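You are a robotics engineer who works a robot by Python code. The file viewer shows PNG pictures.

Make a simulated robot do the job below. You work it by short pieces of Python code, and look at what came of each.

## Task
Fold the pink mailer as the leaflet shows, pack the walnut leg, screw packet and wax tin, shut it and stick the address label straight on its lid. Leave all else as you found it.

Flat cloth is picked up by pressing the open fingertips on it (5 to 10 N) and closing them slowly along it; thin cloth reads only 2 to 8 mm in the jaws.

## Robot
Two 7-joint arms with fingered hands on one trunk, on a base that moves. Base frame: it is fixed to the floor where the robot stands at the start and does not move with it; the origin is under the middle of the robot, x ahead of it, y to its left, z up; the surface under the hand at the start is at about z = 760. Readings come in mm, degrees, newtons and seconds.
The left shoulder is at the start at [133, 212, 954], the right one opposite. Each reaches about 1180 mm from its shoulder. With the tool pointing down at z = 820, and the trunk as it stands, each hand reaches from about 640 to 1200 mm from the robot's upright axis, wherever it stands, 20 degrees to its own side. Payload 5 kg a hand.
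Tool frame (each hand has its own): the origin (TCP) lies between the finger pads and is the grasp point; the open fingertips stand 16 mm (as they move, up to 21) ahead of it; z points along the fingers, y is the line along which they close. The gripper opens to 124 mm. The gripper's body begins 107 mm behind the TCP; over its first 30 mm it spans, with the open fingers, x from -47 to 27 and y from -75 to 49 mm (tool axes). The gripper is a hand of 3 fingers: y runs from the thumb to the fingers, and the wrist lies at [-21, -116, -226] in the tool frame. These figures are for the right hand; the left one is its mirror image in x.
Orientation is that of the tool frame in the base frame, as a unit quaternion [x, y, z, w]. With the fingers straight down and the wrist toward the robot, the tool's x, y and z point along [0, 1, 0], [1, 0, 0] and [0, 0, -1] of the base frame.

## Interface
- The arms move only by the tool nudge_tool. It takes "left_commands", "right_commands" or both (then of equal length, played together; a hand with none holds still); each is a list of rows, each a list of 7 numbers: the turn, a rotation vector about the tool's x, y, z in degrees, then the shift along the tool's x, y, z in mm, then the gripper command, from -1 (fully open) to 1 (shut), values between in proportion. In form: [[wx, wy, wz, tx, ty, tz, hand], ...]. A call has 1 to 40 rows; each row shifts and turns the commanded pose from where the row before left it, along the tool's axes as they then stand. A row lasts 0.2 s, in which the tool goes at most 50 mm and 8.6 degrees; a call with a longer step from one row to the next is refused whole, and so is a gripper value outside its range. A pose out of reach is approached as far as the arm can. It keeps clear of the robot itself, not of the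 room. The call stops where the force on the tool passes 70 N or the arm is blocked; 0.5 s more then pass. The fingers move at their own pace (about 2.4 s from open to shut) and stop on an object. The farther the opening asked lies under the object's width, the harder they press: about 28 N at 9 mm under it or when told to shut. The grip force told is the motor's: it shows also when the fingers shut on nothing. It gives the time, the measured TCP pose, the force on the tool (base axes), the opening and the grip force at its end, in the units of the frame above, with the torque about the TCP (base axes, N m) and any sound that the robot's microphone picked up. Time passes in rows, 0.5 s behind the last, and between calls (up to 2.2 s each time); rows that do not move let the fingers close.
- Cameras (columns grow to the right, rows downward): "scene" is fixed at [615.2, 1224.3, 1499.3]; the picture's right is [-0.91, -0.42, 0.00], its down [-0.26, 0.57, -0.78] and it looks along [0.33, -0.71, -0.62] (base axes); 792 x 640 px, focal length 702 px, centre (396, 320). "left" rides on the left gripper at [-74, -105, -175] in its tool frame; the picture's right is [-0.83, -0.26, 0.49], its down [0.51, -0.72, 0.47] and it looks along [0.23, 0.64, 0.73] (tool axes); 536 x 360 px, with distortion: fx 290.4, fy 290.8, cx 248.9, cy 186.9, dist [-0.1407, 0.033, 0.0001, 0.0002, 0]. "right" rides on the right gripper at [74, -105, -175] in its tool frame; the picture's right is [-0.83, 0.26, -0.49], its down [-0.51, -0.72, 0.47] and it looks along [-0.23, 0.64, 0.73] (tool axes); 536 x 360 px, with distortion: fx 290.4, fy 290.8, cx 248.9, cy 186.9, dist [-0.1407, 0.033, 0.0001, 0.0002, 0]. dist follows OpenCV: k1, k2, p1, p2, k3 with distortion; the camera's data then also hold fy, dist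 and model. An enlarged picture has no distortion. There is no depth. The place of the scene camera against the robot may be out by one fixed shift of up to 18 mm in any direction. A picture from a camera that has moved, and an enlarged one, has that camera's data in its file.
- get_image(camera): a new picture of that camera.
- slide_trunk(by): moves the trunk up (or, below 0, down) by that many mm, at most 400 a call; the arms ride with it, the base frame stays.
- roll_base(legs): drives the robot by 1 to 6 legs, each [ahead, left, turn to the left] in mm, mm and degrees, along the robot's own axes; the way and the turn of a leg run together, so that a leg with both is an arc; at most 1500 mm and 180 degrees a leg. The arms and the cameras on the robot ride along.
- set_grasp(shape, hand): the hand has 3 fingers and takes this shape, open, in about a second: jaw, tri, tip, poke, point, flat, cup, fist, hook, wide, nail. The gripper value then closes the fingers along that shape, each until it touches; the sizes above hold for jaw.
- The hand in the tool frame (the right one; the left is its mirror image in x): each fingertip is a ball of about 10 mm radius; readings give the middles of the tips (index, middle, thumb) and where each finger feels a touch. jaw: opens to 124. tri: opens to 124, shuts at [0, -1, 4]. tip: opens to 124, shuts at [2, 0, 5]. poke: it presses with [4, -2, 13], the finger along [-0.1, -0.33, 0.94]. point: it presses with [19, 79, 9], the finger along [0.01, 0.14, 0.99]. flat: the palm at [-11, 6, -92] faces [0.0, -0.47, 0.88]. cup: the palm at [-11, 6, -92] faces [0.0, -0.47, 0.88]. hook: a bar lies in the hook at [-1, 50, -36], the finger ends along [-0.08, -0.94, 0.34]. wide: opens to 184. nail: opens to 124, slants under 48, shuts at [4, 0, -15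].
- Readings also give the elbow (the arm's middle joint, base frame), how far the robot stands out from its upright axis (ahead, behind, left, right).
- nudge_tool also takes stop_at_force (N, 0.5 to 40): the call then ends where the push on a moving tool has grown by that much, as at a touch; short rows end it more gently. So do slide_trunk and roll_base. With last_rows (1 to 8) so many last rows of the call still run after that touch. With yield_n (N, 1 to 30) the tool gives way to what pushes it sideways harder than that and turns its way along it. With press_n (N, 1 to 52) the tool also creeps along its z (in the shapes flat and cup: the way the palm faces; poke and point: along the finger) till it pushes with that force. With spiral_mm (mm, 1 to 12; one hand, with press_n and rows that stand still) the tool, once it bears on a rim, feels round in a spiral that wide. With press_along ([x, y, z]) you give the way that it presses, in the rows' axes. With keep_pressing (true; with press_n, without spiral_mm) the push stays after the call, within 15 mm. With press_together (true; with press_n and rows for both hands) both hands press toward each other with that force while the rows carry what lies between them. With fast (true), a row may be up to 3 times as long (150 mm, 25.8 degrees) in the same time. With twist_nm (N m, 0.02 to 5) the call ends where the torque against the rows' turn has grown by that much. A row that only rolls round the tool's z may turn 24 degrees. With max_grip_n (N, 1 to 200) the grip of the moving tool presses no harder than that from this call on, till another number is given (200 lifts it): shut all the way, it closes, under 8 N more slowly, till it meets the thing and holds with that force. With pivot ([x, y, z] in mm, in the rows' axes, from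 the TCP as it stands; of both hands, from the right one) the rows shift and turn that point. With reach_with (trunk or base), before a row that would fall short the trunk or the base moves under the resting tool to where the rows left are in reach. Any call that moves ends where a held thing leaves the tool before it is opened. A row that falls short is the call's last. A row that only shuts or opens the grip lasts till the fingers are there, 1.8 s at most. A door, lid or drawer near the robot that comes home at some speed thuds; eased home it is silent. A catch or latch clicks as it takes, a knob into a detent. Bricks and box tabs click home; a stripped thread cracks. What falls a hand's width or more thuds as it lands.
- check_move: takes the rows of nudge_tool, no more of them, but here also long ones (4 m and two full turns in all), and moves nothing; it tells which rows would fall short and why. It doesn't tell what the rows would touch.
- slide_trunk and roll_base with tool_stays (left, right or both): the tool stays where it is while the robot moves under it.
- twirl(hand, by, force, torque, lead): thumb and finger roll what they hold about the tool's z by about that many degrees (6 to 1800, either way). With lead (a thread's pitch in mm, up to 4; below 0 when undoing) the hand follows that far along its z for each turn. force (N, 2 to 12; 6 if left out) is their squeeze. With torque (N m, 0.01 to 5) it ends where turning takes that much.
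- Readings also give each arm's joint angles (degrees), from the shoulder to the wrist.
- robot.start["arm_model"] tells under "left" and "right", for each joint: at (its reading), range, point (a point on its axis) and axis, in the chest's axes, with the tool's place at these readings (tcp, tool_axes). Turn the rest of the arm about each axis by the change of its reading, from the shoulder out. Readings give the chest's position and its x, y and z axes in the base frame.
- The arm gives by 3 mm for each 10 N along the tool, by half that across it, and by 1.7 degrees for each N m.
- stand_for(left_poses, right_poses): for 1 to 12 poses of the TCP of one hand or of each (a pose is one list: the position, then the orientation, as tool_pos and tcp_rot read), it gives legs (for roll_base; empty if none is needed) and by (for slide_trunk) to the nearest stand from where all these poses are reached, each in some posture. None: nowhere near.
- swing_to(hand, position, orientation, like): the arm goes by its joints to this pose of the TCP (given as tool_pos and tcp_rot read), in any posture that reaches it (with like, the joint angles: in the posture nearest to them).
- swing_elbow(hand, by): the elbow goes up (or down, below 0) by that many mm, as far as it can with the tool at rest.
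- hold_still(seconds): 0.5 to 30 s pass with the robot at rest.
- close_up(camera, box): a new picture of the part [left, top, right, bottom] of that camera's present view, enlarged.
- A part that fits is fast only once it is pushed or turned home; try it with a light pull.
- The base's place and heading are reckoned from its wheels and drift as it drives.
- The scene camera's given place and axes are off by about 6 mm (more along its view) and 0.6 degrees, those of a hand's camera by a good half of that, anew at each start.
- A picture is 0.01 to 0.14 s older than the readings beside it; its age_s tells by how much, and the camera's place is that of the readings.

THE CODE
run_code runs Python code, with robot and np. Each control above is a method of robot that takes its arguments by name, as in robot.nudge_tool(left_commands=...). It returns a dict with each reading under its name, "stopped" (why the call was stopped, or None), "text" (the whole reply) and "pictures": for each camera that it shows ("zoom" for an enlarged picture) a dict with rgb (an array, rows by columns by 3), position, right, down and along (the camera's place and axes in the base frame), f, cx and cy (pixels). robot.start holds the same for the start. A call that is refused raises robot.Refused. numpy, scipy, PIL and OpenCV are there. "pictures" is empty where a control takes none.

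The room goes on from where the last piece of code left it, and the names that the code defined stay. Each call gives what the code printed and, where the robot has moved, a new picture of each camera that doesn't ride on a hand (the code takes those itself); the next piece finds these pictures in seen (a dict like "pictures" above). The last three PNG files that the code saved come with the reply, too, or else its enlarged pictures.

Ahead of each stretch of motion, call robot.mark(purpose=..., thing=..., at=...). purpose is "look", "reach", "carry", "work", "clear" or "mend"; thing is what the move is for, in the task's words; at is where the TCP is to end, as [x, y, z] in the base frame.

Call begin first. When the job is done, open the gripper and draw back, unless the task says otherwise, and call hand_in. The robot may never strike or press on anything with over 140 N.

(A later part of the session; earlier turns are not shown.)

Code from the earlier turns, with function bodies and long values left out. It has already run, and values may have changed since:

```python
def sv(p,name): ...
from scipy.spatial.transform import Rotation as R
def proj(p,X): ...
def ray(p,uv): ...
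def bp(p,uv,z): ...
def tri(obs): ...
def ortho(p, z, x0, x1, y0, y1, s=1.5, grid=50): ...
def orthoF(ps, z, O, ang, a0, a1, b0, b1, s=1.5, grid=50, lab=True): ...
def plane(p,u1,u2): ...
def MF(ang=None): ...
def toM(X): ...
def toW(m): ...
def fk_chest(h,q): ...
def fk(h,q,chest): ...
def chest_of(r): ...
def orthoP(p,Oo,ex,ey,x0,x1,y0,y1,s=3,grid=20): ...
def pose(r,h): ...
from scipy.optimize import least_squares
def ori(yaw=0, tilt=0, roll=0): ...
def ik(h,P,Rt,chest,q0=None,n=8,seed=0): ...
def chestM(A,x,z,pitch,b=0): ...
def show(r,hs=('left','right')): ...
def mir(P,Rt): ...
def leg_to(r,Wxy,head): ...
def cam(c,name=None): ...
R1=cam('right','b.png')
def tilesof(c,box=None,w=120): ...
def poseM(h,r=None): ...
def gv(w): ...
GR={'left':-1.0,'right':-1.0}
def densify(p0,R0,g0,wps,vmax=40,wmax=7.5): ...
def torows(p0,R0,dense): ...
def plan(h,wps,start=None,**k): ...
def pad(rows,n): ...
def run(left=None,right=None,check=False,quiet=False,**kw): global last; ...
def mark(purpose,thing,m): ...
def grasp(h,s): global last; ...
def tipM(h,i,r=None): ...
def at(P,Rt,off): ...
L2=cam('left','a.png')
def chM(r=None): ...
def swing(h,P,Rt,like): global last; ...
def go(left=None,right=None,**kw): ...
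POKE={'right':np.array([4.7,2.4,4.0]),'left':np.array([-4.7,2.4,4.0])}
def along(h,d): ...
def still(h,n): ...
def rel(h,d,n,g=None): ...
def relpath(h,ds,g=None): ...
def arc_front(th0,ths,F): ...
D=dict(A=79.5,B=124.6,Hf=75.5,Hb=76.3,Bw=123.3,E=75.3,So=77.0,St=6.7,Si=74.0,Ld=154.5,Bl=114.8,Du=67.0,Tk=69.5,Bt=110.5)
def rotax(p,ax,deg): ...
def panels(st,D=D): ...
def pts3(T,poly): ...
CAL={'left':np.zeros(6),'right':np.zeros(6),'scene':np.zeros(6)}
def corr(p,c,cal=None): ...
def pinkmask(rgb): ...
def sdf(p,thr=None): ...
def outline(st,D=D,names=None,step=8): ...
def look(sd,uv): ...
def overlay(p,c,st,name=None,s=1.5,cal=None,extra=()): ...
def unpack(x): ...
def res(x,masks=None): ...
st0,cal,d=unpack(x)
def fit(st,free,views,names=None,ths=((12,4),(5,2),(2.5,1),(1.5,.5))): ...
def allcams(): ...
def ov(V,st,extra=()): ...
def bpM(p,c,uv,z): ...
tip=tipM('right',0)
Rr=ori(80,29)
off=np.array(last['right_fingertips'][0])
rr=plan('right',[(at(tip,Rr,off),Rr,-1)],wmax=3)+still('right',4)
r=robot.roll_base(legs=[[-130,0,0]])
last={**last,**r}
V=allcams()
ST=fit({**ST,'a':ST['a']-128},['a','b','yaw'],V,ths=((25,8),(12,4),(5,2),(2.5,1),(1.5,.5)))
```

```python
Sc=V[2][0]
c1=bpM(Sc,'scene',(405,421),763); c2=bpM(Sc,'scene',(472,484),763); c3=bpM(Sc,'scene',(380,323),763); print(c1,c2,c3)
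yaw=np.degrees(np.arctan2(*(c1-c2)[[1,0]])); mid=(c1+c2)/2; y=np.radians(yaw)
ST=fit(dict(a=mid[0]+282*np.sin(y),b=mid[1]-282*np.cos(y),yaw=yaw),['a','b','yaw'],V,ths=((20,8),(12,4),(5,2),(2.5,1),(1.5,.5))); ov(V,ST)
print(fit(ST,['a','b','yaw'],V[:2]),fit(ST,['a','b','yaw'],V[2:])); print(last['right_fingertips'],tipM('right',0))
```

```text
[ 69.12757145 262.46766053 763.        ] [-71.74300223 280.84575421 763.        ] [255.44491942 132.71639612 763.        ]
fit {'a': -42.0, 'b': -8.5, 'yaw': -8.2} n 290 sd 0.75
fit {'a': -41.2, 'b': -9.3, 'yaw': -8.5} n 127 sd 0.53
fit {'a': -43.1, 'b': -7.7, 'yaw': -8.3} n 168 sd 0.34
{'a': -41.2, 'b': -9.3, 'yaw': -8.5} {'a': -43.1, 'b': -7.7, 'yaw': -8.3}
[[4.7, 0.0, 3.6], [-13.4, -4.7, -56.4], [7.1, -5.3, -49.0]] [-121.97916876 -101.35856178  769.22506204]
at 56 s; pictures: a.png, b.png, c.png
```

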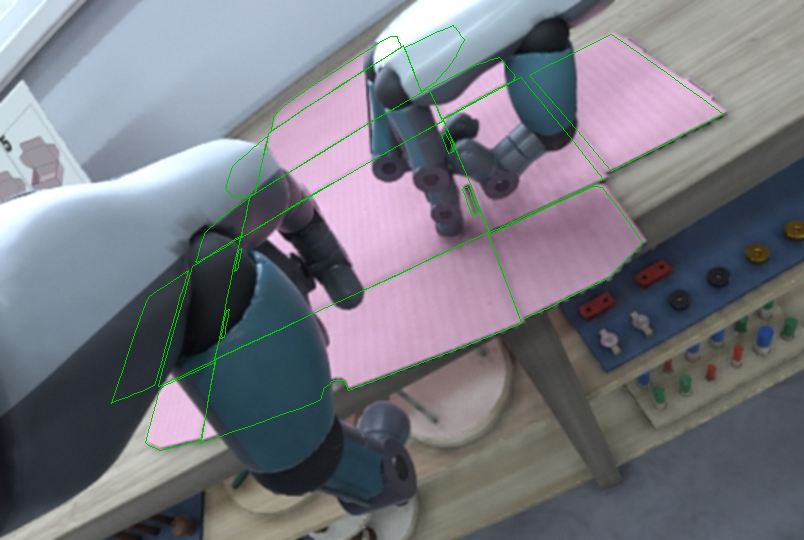

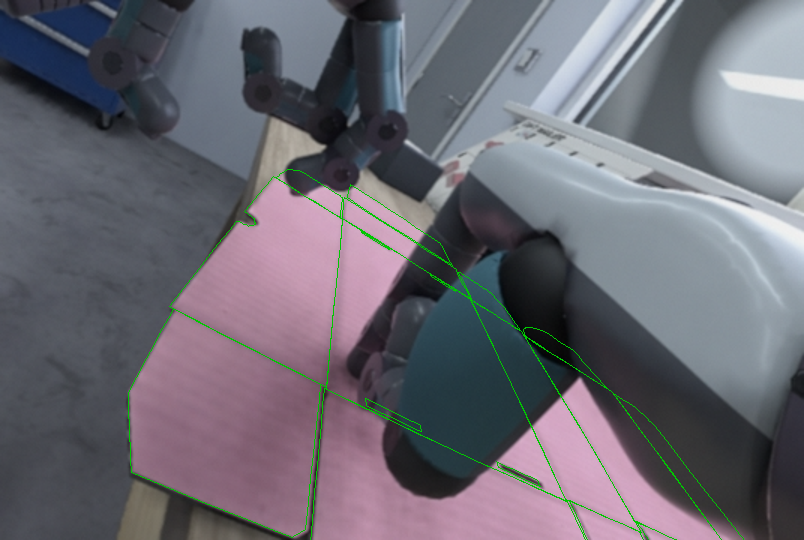

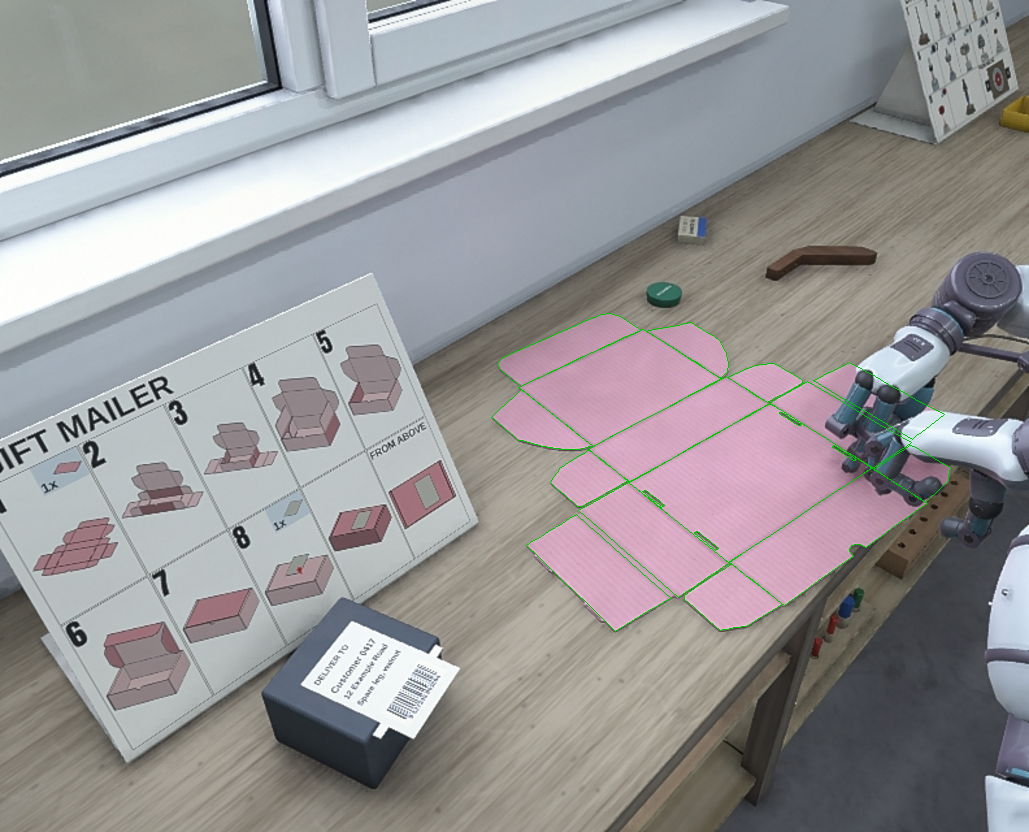

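```python
def S2M(p,st=None):
    st=st or ST; Q=R.from_euler('z',st['yaw'],degrees=True).as_matrix(); return np.array([st['a'],st['b'],0])+Q@np.array(p,float)
def M2S(p,st=None):
    st=st or ST; Q=R.from_euler('z',st['yaw'],degrees=True).as_matrix(); return Q.T@(np.array(p,float)-np.array([st['a'],st['b'],0]))
IX=np.array(last['left_fingertips'][0]); g=GR['left']; Rl=ori(-5,-5); Rr=poseM('right')[1]
pl=S2M((90,228,778)); pr=S2M((91,-235,776)); print(pl,pr)
t0=tipM('right',0)
rl=plan('left',[(at(pl+[-25,-20,32],Rl,IX),Rl,g,42),(at(pl+[0,0,10],Rl,IX),Rl,g,25),(at(pl,Rl,IX),Rl,g,10)])
rr=plan('right',[(at(t0+[0,0,22],Rr,POKE['right']),Rr,-1,22),(at(pr+[0,0,18],Rr,POKE['right']),Rr,-1,30),(at(pr,Rr,POKE['right']),Rr,-1,10)])
mark('mend','pink mailer',pl)
go(rl,rr); print(tipM('left',0),tipM('right',0))
r=run(still('left',7),still('right',7),press_n=3.5); print(tipM('left',0),tipM('right',0))
V=allcams(); ST=fit(ST,['a','b','yaw'],V); ov(V,ST)
```

```text
[ 79.59925767 204.33237661 778.        ] [  14.55183759 -254.07664723  776.        ]
t 58.8 stopped: None
left M [ 40.3 210.8 773.3] y [ 0.99 -0.09 -0.09] z [-0.09  0.   -1.  ] F [-1.1  0.4  0.4] w 54.8 gf 0.1 q [79, 26, -35, 79, 33, -78, 21]
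right M [  20.1 -259.   778. ] y [0.15 0.87 0.48] z [ 0.09  0.47 -0.88] F [ 0.6 -0.2  0.1] w 0.1 gf 0.1 q [88, 34, -46, 46, 120, -78, -88]
  | left joints allow a turn about the tool's z of: [100.0, -120.0]
  | right joints allow a turn about the tool's z of: [240.0, -30.0]
[ 77.95967585 205.19618781 777.60061132] [  16.21565884 -255.56733483  774.09080548]
t 60.7 stopped: None
left M [ 40.2 209.5 766.2] y [ 0.99 -0.09 -0.09] z [-0.09  0.   -1.  ] F [ 0.6 -1.7  3.8] w 55.1 gf 0.1 q [78, 26, -35, 79, 33, -77, 21]
right M [  21.2 -256.8  771.6] y [0.16 0.86 0.48] z [ 0.09  0.47 -0.88] F [-0.3  0.1  2.8] w 0.1 gf 0.1 q [88, 34, -46, 45, 120, -78, -89]
  | left_mean force: [-0.07, 0.01, 0.84]
  | left_touch: [[-5.9, 36.4, 3.7], -, -]
  | right_mean force: [-0.15, -0.3, 0.93]
  | right_touch: [[4.7, -2.0, 12.2], -, -]
  | left joints allow a turn about the tool's z of: [90.0, -90.0]
  | right joints allow a turn about the tool's z of: [60.0, -20.0]
[ 77.76961464 203.97034864 770.63369932] [  17.32844413 -253.31465533  767.69530246]
fit {'a': -43.2, 'b': -8.2, 'yaw': -8.2} n 272 sd 0.5
at 61 s; pictures: scene, a.png, b.png, c.png
```

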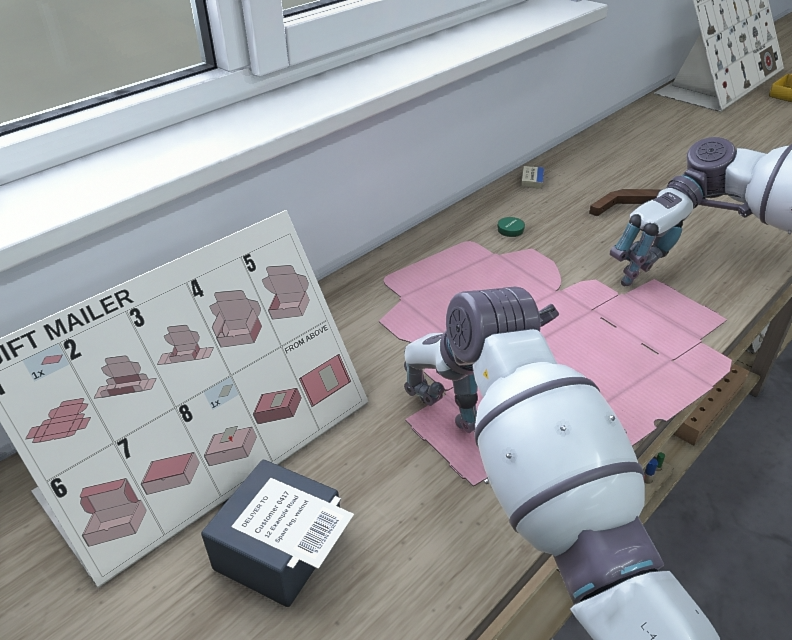

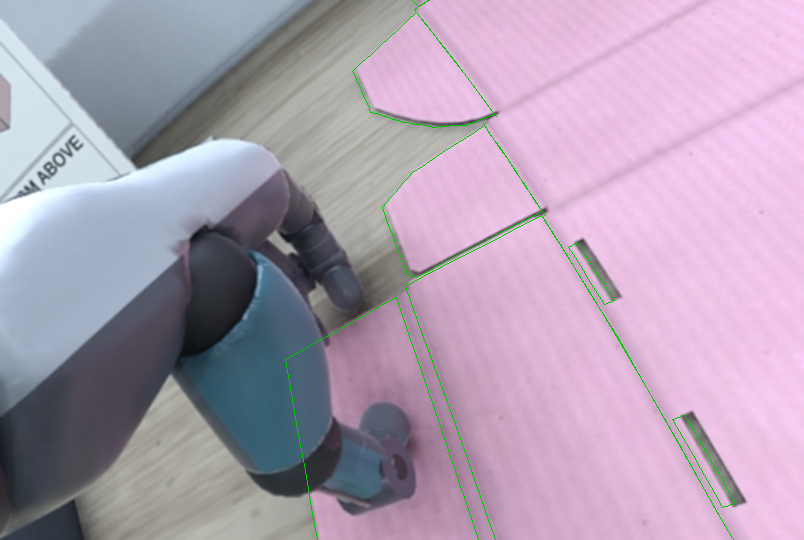

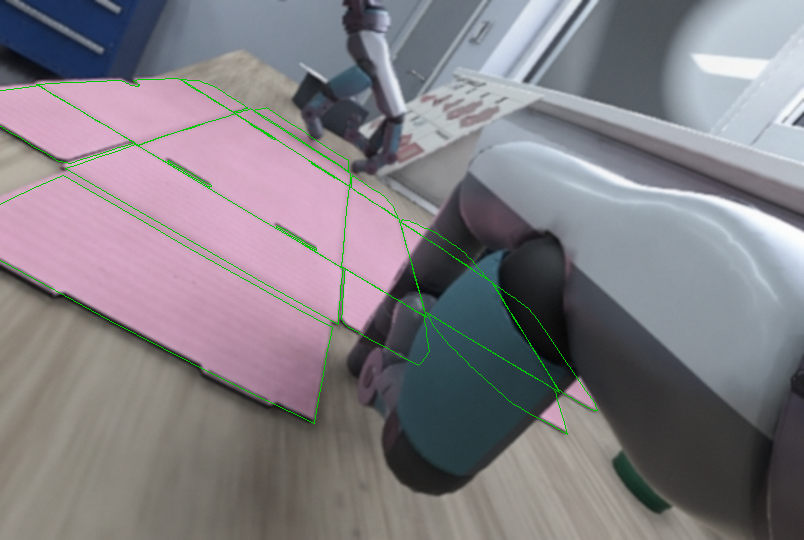

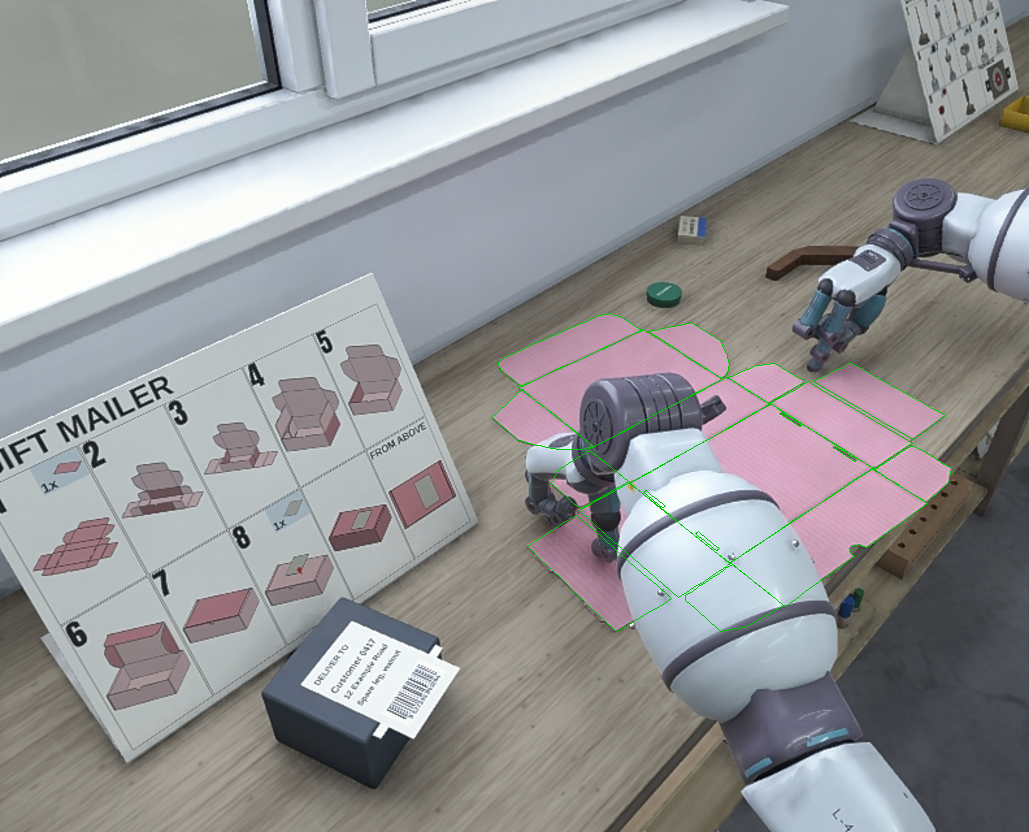

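```python
mark('work','pink mailer',(-97,220,767))
r=run(rel('left',(-137,10,0),18),rel('right',(-72,10,0),18),press_n=3); print(tipM('left',0),tipM('right',0))
V=allcams(); ST=fit(dict(a=-139,b=-10,yaw=0),['a','b','yaw'],V,ths=((25,8),(12,4),(5,2),(2.5,1),(1.5,.5))); ov(V,ST)
```

```text
t 64.7 stopped: None
left M [-98.  220.5 766.7] y [ 0.99 -0.08 -0.09] z [-0.09  0.   -1.  ] F [ 0.1 -0.6  0.9] w 55.8 gf 0.0 q [65, 35, -31, 104, 33, -84, 29]
right M [ -50.2 -248.   773.7] y [0.16 0.86 0.48] z [ 0.09  0.47 -0.88] F [3.1 0.4 7.2] w 0.1 gf 0.0 q [78, 42, -43, 66, 120, -71, -82]
  | left_touch: [[-2.7, 35.0, 0.8], -, -]
  | right_touch: [[10.6, -9.0, 9.9], -, -]
  | left joints allow a turn about the tool's z of: [200.0, -60.0]
  | right joints allow a turn about the tool's z of: [60.0, -100.0]
[-60.42403731 215.06029482 771.16871683] [ -58.08268393 -256.02779062  770.06212251]
fit {'a': -139.1, 'b': -14.7, 'yaw': 0.3} n 229 sd 0.74
at 65 s; pictures: scene, a.png, b.png, c.png
```

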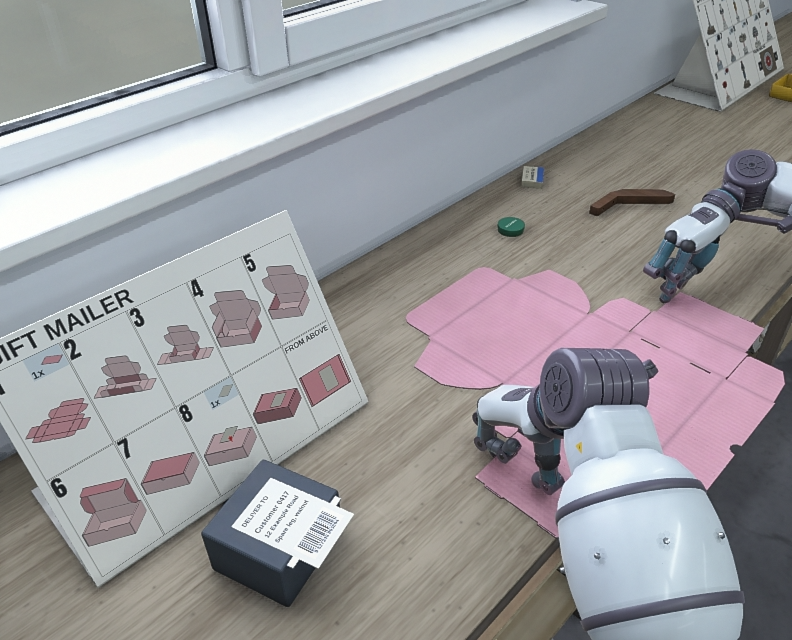

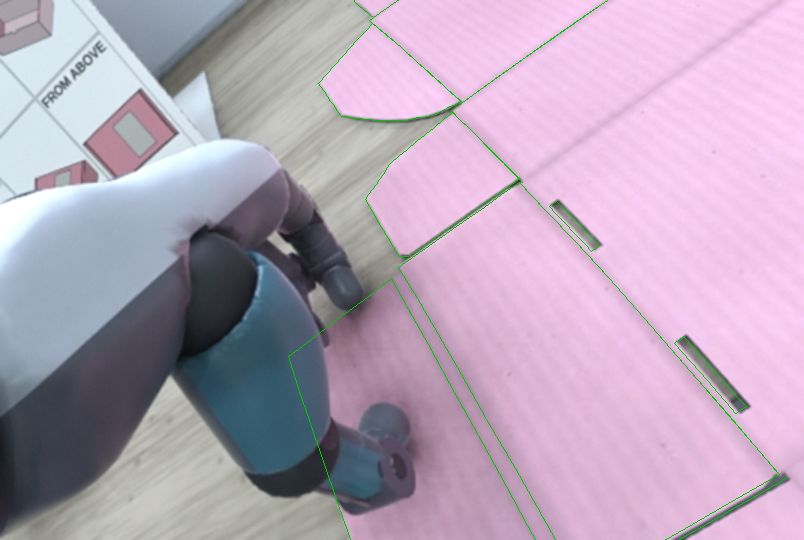

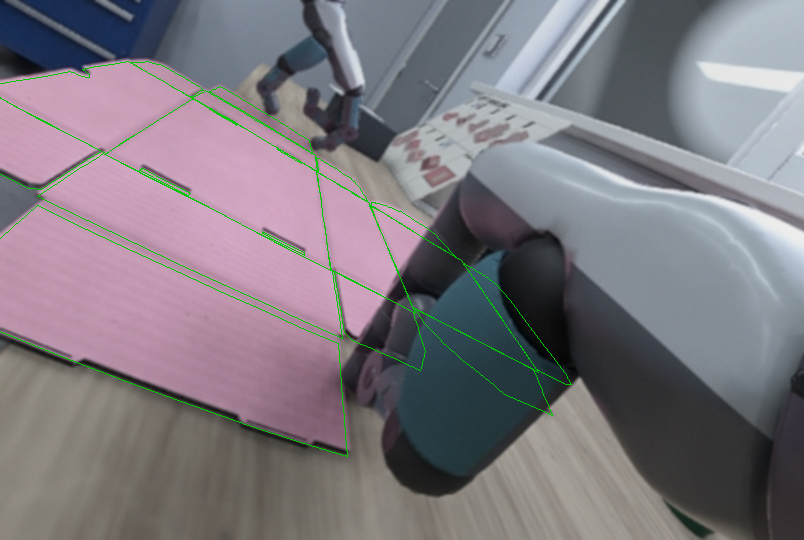

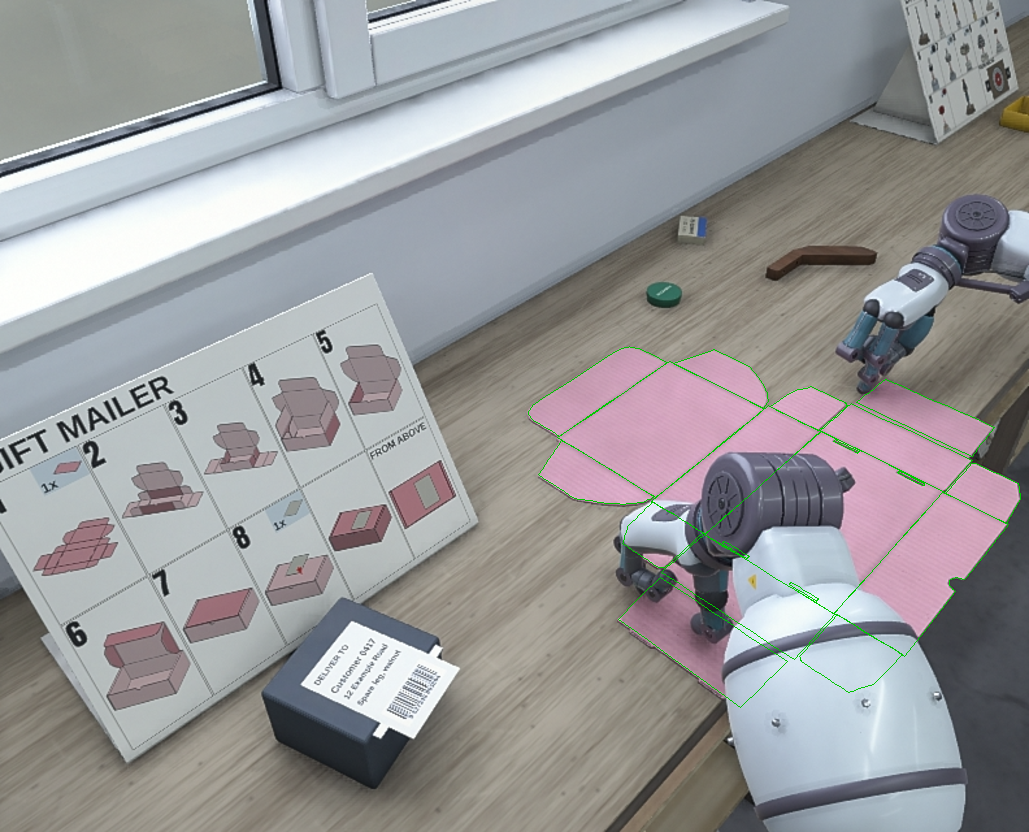

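```python
Rl=ori(0,35); Rr=ori(80,22); g=GR['left']; TH=np.array([-1.6,-39.3,-10.0])
pl0=poseM('left')[0]; t0=tipM('right',0); pr=S2M((5,-62,778))
def fw(th,r=62,o=12,b=45):
    t=np.radians(th); return S2M((-79.5-r*np.cos(t)-o*np.sin(t),b,762.5+r*np.sin(t)-o*np.cos(t)))
rl=plan('left',[(pl0+[2,0,18],None,g,18),(at(fw(0)+[-36,25,45],Rl,TH),Rl,g,42),(at(fw(0)+[-34,0,-5],Rl,TH),Rl,g,28),(at(fw(0)+[0,0,-5],Rl,TH),Rl,g,17)])
rr=plan('right',[(poseM('right')[0]+[3,0,20],None,-1,20),(at(pr+[0,0,16],Rr,POKE['right']),Rr,-1,35),(at(pr,Rr,POKE['right']),Rr,-1,8)])
mark('reach','pink mailer',at(fw(0),Rl,TH))
go(rl,rr)
mark('work','pink mailer',pr)
r=run(right=still('right',7),press_n=16,press_along=along('right',(0,0,-1)),keep_pressing=True); print(tipM('left',2),tipM('right',0))
V=allcams(); ST=fit(ST,['a','b','yaw'],V); ov(V,ST)
```

```text
t 67.7 stopped: None
left M [-243.8   33.1  757.1] y [ 0.82 -0.    0.57] z [ 0.57  0.01 -0.82] F [-1.1  0.  -0.1] w 55.8 gf 0.1 q [40, 26, -48, 128, -34, -70, 58]
right M [-131.6  -80.   777.1] y [0.16 0.91 0.38] z [ 0.06  0.37 -0.93] F [ 0.3 -1.1 -0.3] w 0.1 gf 0.1 q [77, 43, -52, 92, 106, -54, -58]
  | left joints allow a turn about the tool's z of: [320.0, -120.0]
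  | right joints allow a turn about the tool's z of: [200.0, -140.0]
t 69.3 stopped: None
right M [-129.   -80.6  773.3] y [0.16 0.91 0.38] z [ 0.07  0.38 -0.92] F [-0.8 -3.  15.6] w 0.1 gf 0.1 q [76, 43, -52, 91, 106, -54, -59]
  | left_mean force: [0.11, 0.12, 0.15]
  | right_mean force: [-1.74, -1.24, 12.36]
  | right_still pressing with: 16
  | right_touch: [[7.8, 5.4, 13.9], -, -]
  | right joints allow a turn about the tool's z of: [200.0, -140.0]
[-281.59632663   31.0213595   745.05645575] [-132.18534162  -77.57860006  770.17269   ]
fit {'a': -139.7, 'b': -12.9, 'yaw': 0.4} n 272 sd 0.61
at 69 s; pictures: scene, a.png, b.png, c.png
```

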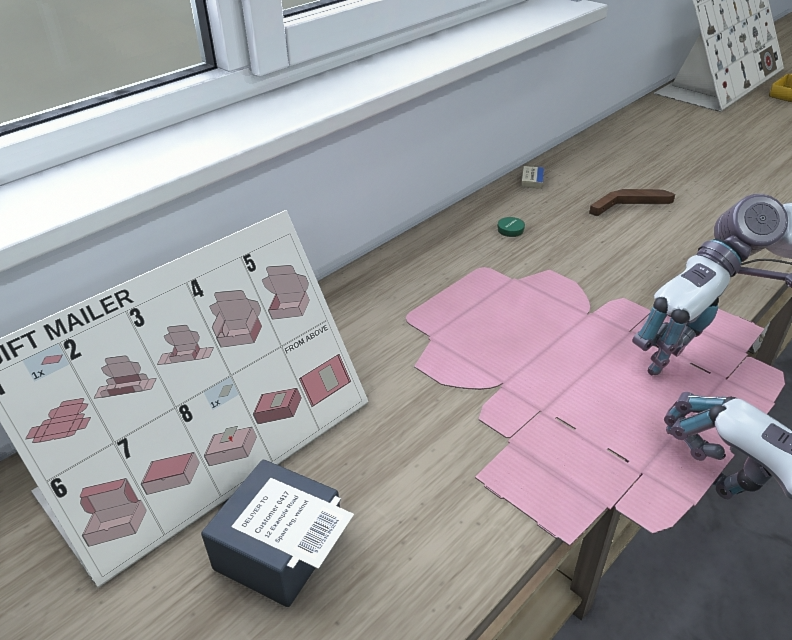

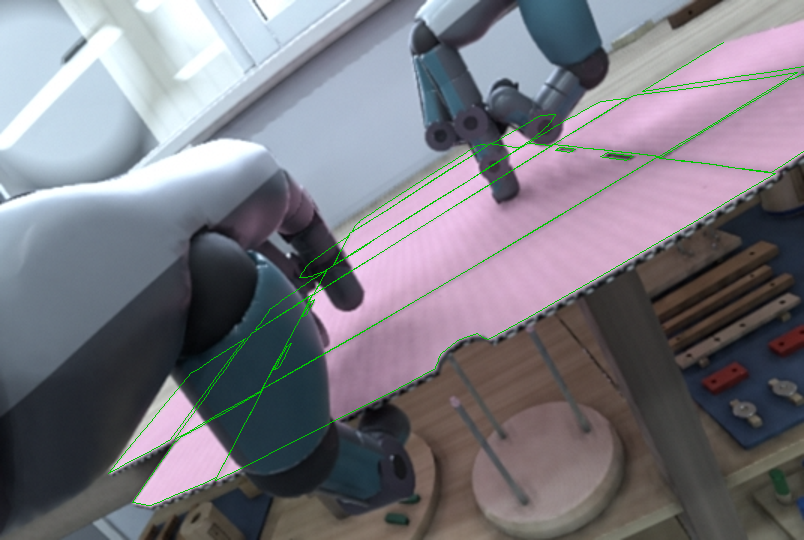

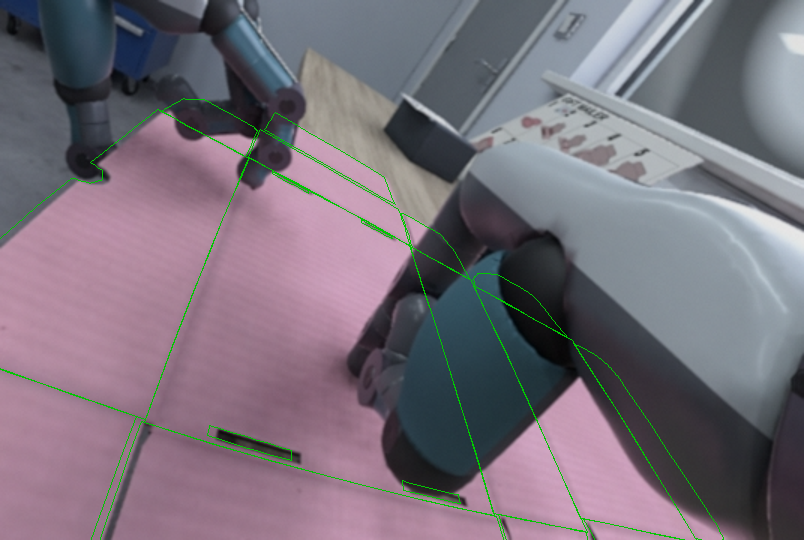

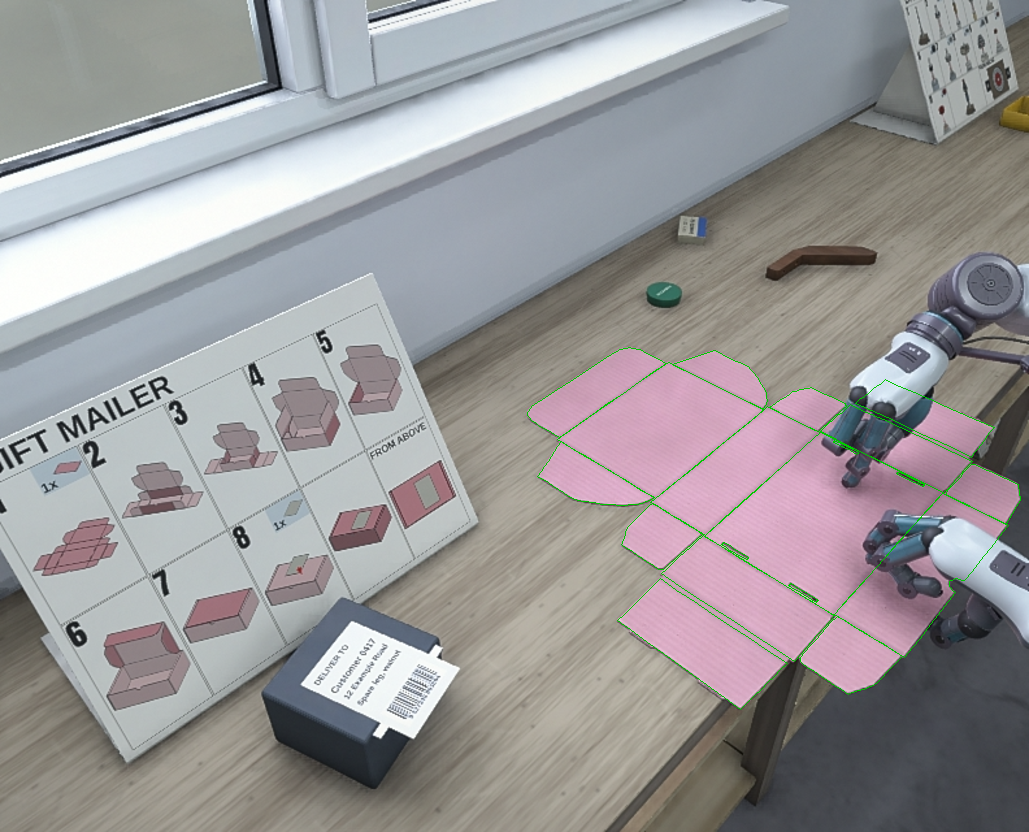

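```python
def meanF(r,h): 
    return (np.array(r.get(h+'_mean force',r[h+'_ft_force']))@MF()).round(1)
def arcL(ths,**k):
    rl=plan('left',[(at(fw(t),Rl,TH),Rl,g) for t in ths])+still('left',3)
    r=run(left=rl,quiet=True,**k); t=np.radians(ths[-1]); F=meanF(r,'left')
    print(ths[-1],r['stopped'],M2S(tipM('left',2)).round(1),F,'T',round(-(F[0]*np.sin(t)+F[2]*np.cos(t)),1),[l for l in r['text'].split('\n') if 'touch' in l or 'sound' in l])
mark('work','pink mailer',at(fw(120),Rl,TH))
arcL([0,5,12,20,30,40,50])
V=allcams(); ST=fit({**ST,'f':48},['a','b','yaw','f'],V); ov(V,ST)
```

```text
50 None [-129.3   45.8  799.9] [-1.   1.1 -6. ] T 4.6 ['left_touch: [-, -, [-0.1, -30.5, -10.6]]', 'right_touch: [[6.7, 5.0, 14.5], -, -]']
fit {'a': -138.1, 'b': -13.0, 'yaw': 0.0, 'f': 44.3} n 282 sd 0.7
at 72 s; pictures: scene, a.png, b.png, c.png
```

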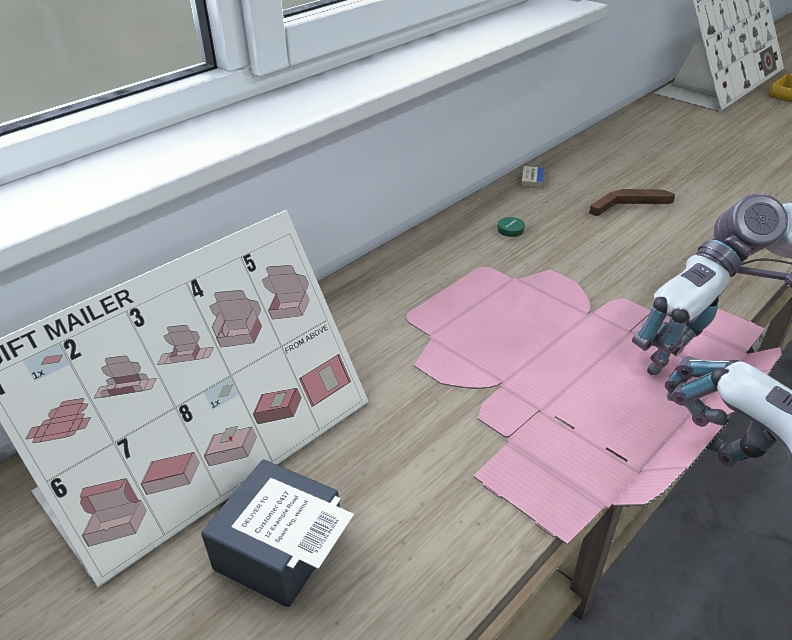

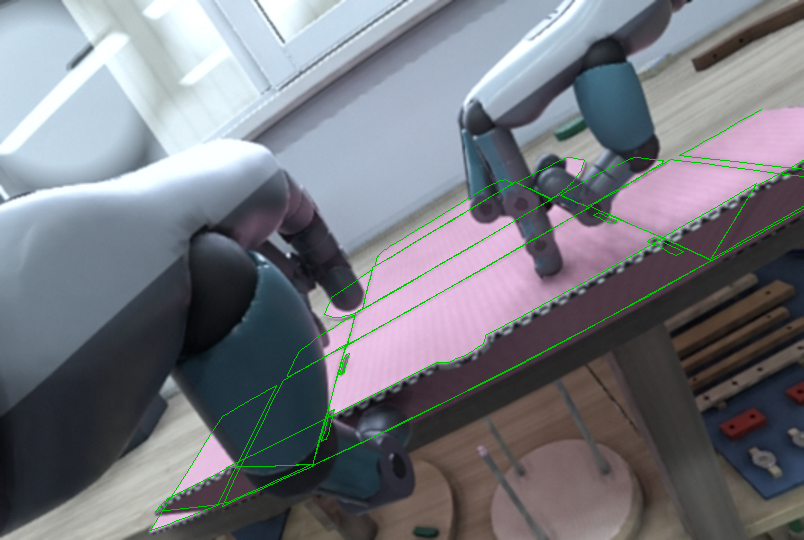

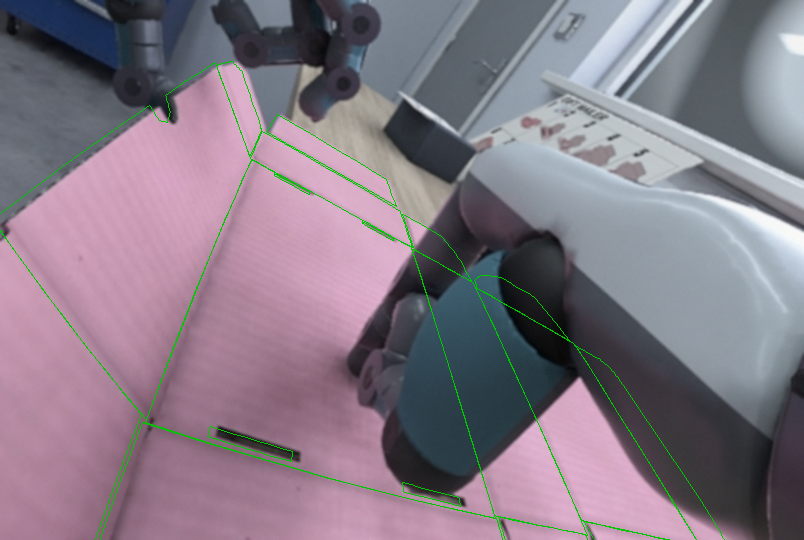

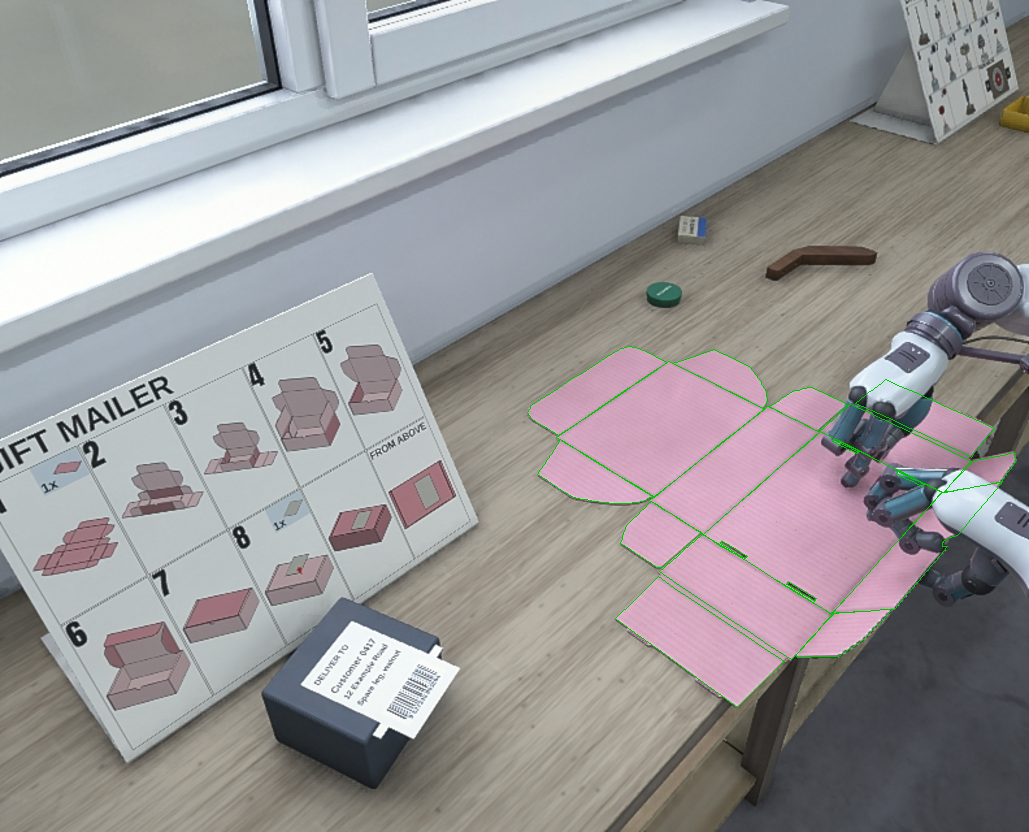

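```python
arcL([60,70,80,90,100,110,120])
V=allcams(); ST=fit({**ST,'f':117},['a','b','yaw','f'],V)
arcL([110,100,88])
V=allcams(); ST=fit({**ST,'f':95},['a','b','yaw','f'],V); ov(V,ST)
```

```text
120 None [-61.   43.8 826.2] [-3.3  0.1 -0. ] T 2.9 ['left_touch: [-, -, [2.8, -34.9, 3.2]]', 'right_touch: [[7.2, 4.7, 12.4], -, -]']
fit {'a': -135.5, 'b': -11.1, 'yaw': -1.2, 'f': 115.9} n 261 sd 0.64
88 None [-91.1  46.9 823.3] [-2.2 -0.3  0.6] T 2.2 ['left_touch: [-, -, [2.8, -32.7, 0.6]]', 'right_touch: [[6.2, 6.1, 13.7], -, -]']
fit {'a': -135.5, 'b': -11.0, 'yaw': -1.3, 'f': 87.1} n 241 sd 0.7
at 76 s; pictures: scene, a.png, b.png, c.png
```

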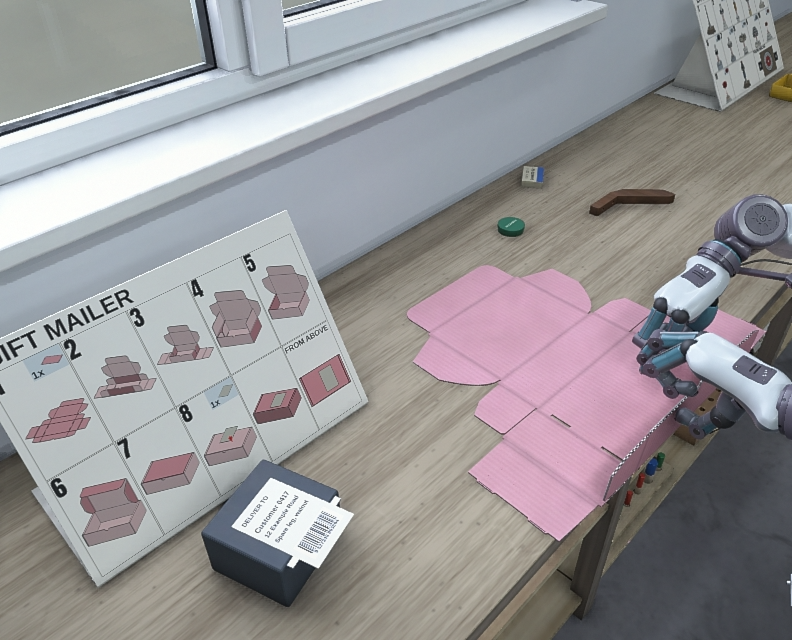

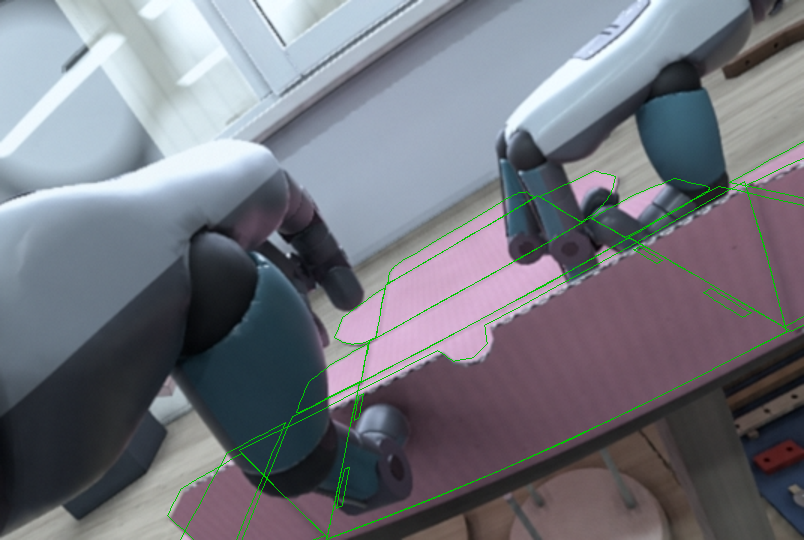

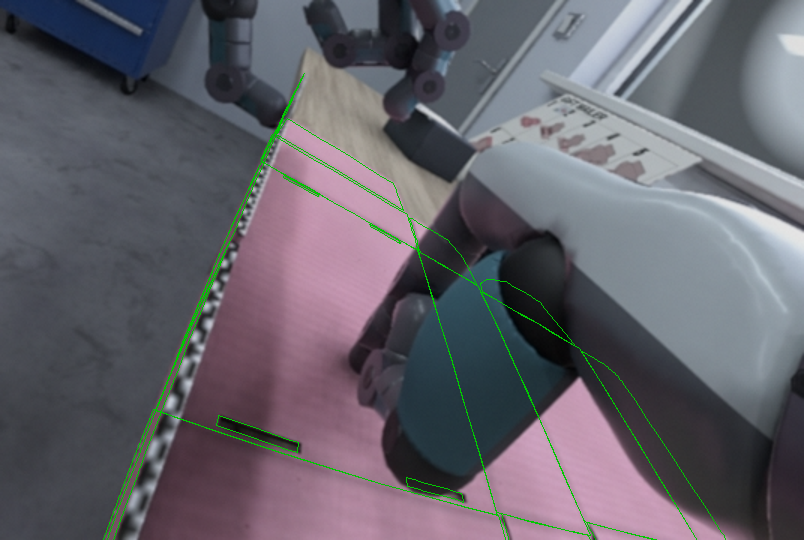

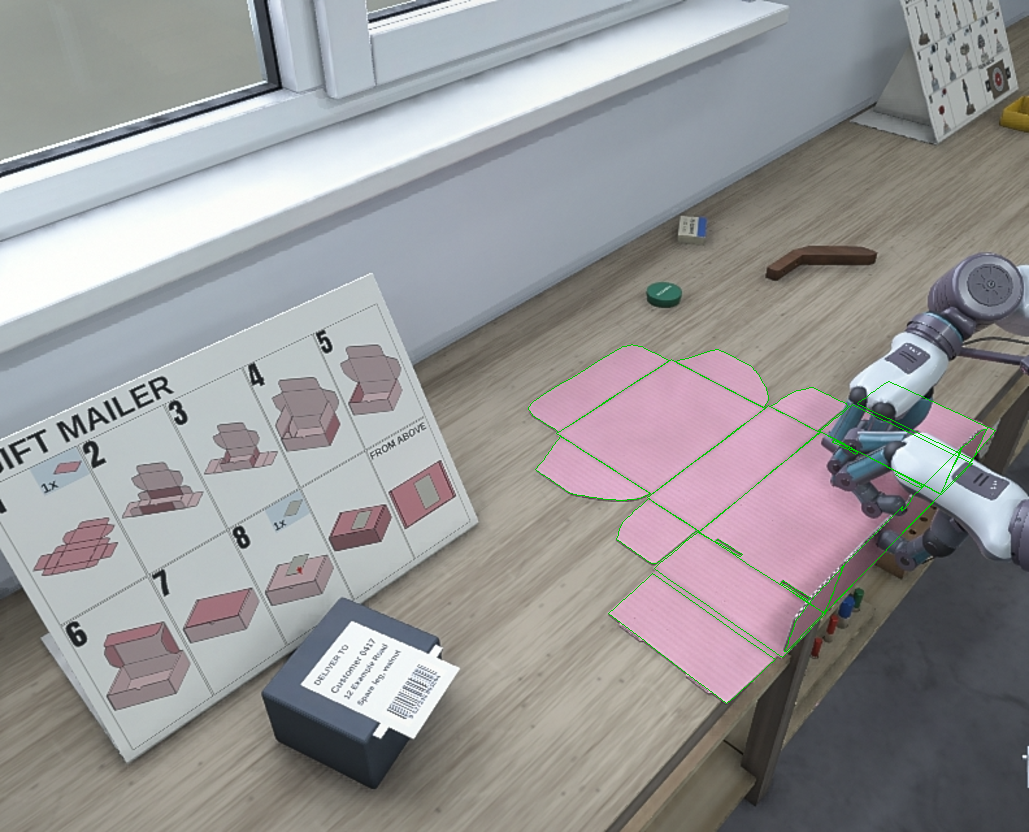

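```python
arcL([78,68])
V=allcams(); ST=fit({**ST,'f':72},['a','b','yaw','f'],V); ov(V,ST)
```

```text
68 None [-112.5   47.1  813.1] [-0.4  0.5 -0.2] T 0.4 ['left_touch: [-, -, [0.3, -29.2, -8.5]]', 'right_touch: [[6.3, 5.6, 14.2], -, -]']
fit {'a': -135.5, 'b': -10.9, 'yaw': -1.3, 'f': 68.8} n 283 sd 0.62
at 78 s; pictures: scene, a.png, b.png, c.png
```

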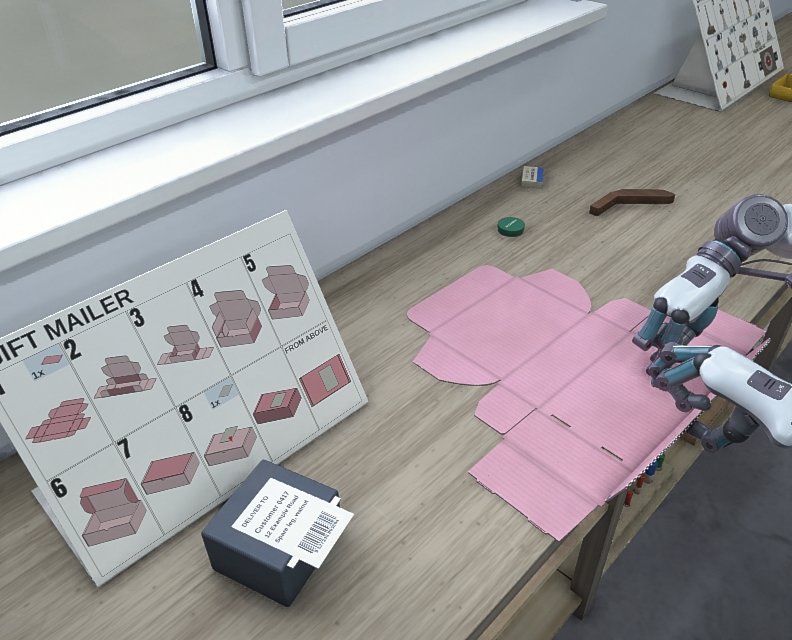

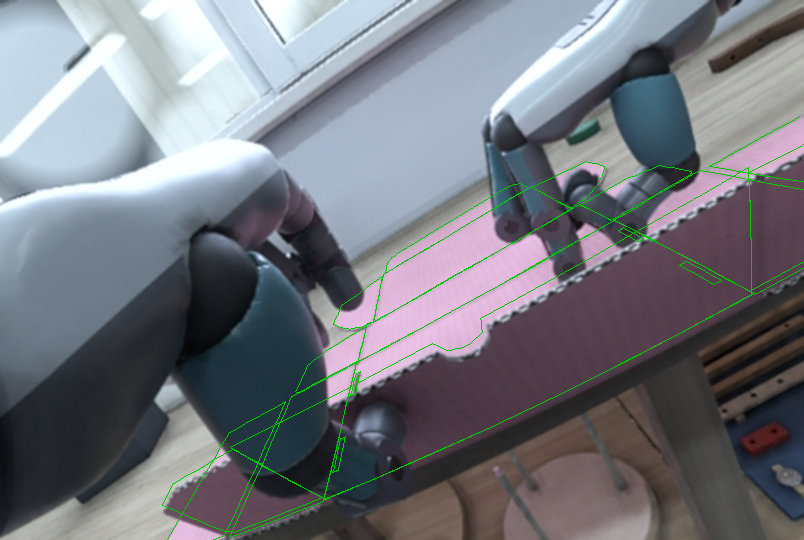

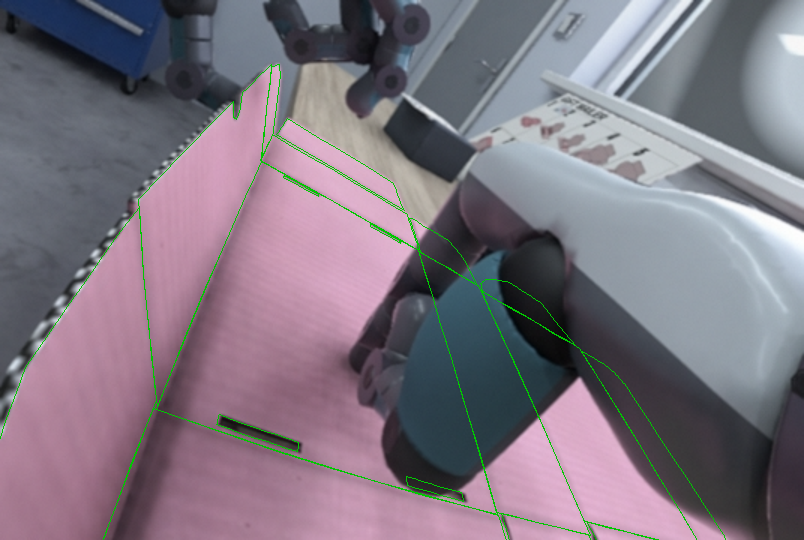

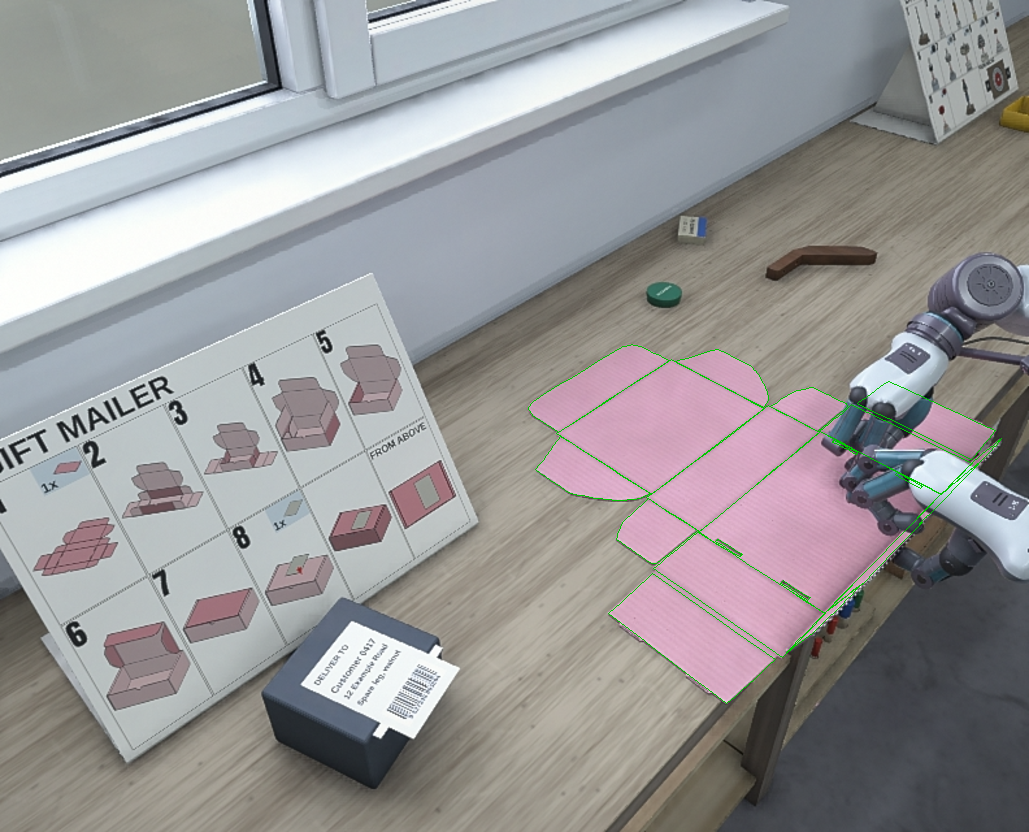

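```python
t0=tipM('right',0); pr=S2M((45,-62,776)); Rr=ori(80,22)
mark('work','pink mailer',pr)
go(right=plan('right',[(at(t0+[4,0,12],Rr,POKE['right']),Rr,-1,12),(at(pr+[-4,0,6],Rr,POKE['right']),Rr,-1,30),(at(pr,Rr,POKE['right']),Rr,-1,8)]),quiet=True)
r=run(right=still('right',6),press_n=14,press_along=along('right',(0,0,-1)),keep_pressing=True)
mark('work','pink mailer',at(fw(145),Rl,TH))
arcL([80,92,104,116,127,137,147])
V=allcams(); ST=fit({**ST,'f':143},['a','b','yaw','f'],V); ov(V,ST)
```

```text
t 80.5 stopped: None
right M [-89.6 -77.4 772.9] y [0.15 0.91 0.37] z [ 0.06  0.37 -0.93] F [-2.7 -0.5 13.5] w 0.1 gf 0.1 q [79, 38, -51, 83, 106, -58, -61]
  | left_mean force: [-0.08, -0.14, -0.35]
  | right_mean force: [-2.0, 0.43, 12.25]
  | right_still pressing with: 14
  | right_touch: [[6.1, 4.6, 13.1], -, -]
  | right joints allow a turn about the tool's z of: [200.0, -130.0]
147 None [-34.5  45.8 811.7] [-4.4 -0.1  4.6] T 6.3 ['left_touch: [-, -, [2.5, -33.0, 2.0]]', 'right_touch: [[6.1, 6.1, 13.2], -, -]']
fit {'a': -125.4, 'b': -8.3, 'yaw': -3.3, 'f': 135.4} n 221 sd 0.67
at 83 s; pictures: scene, a.png, b.png, c.png
```

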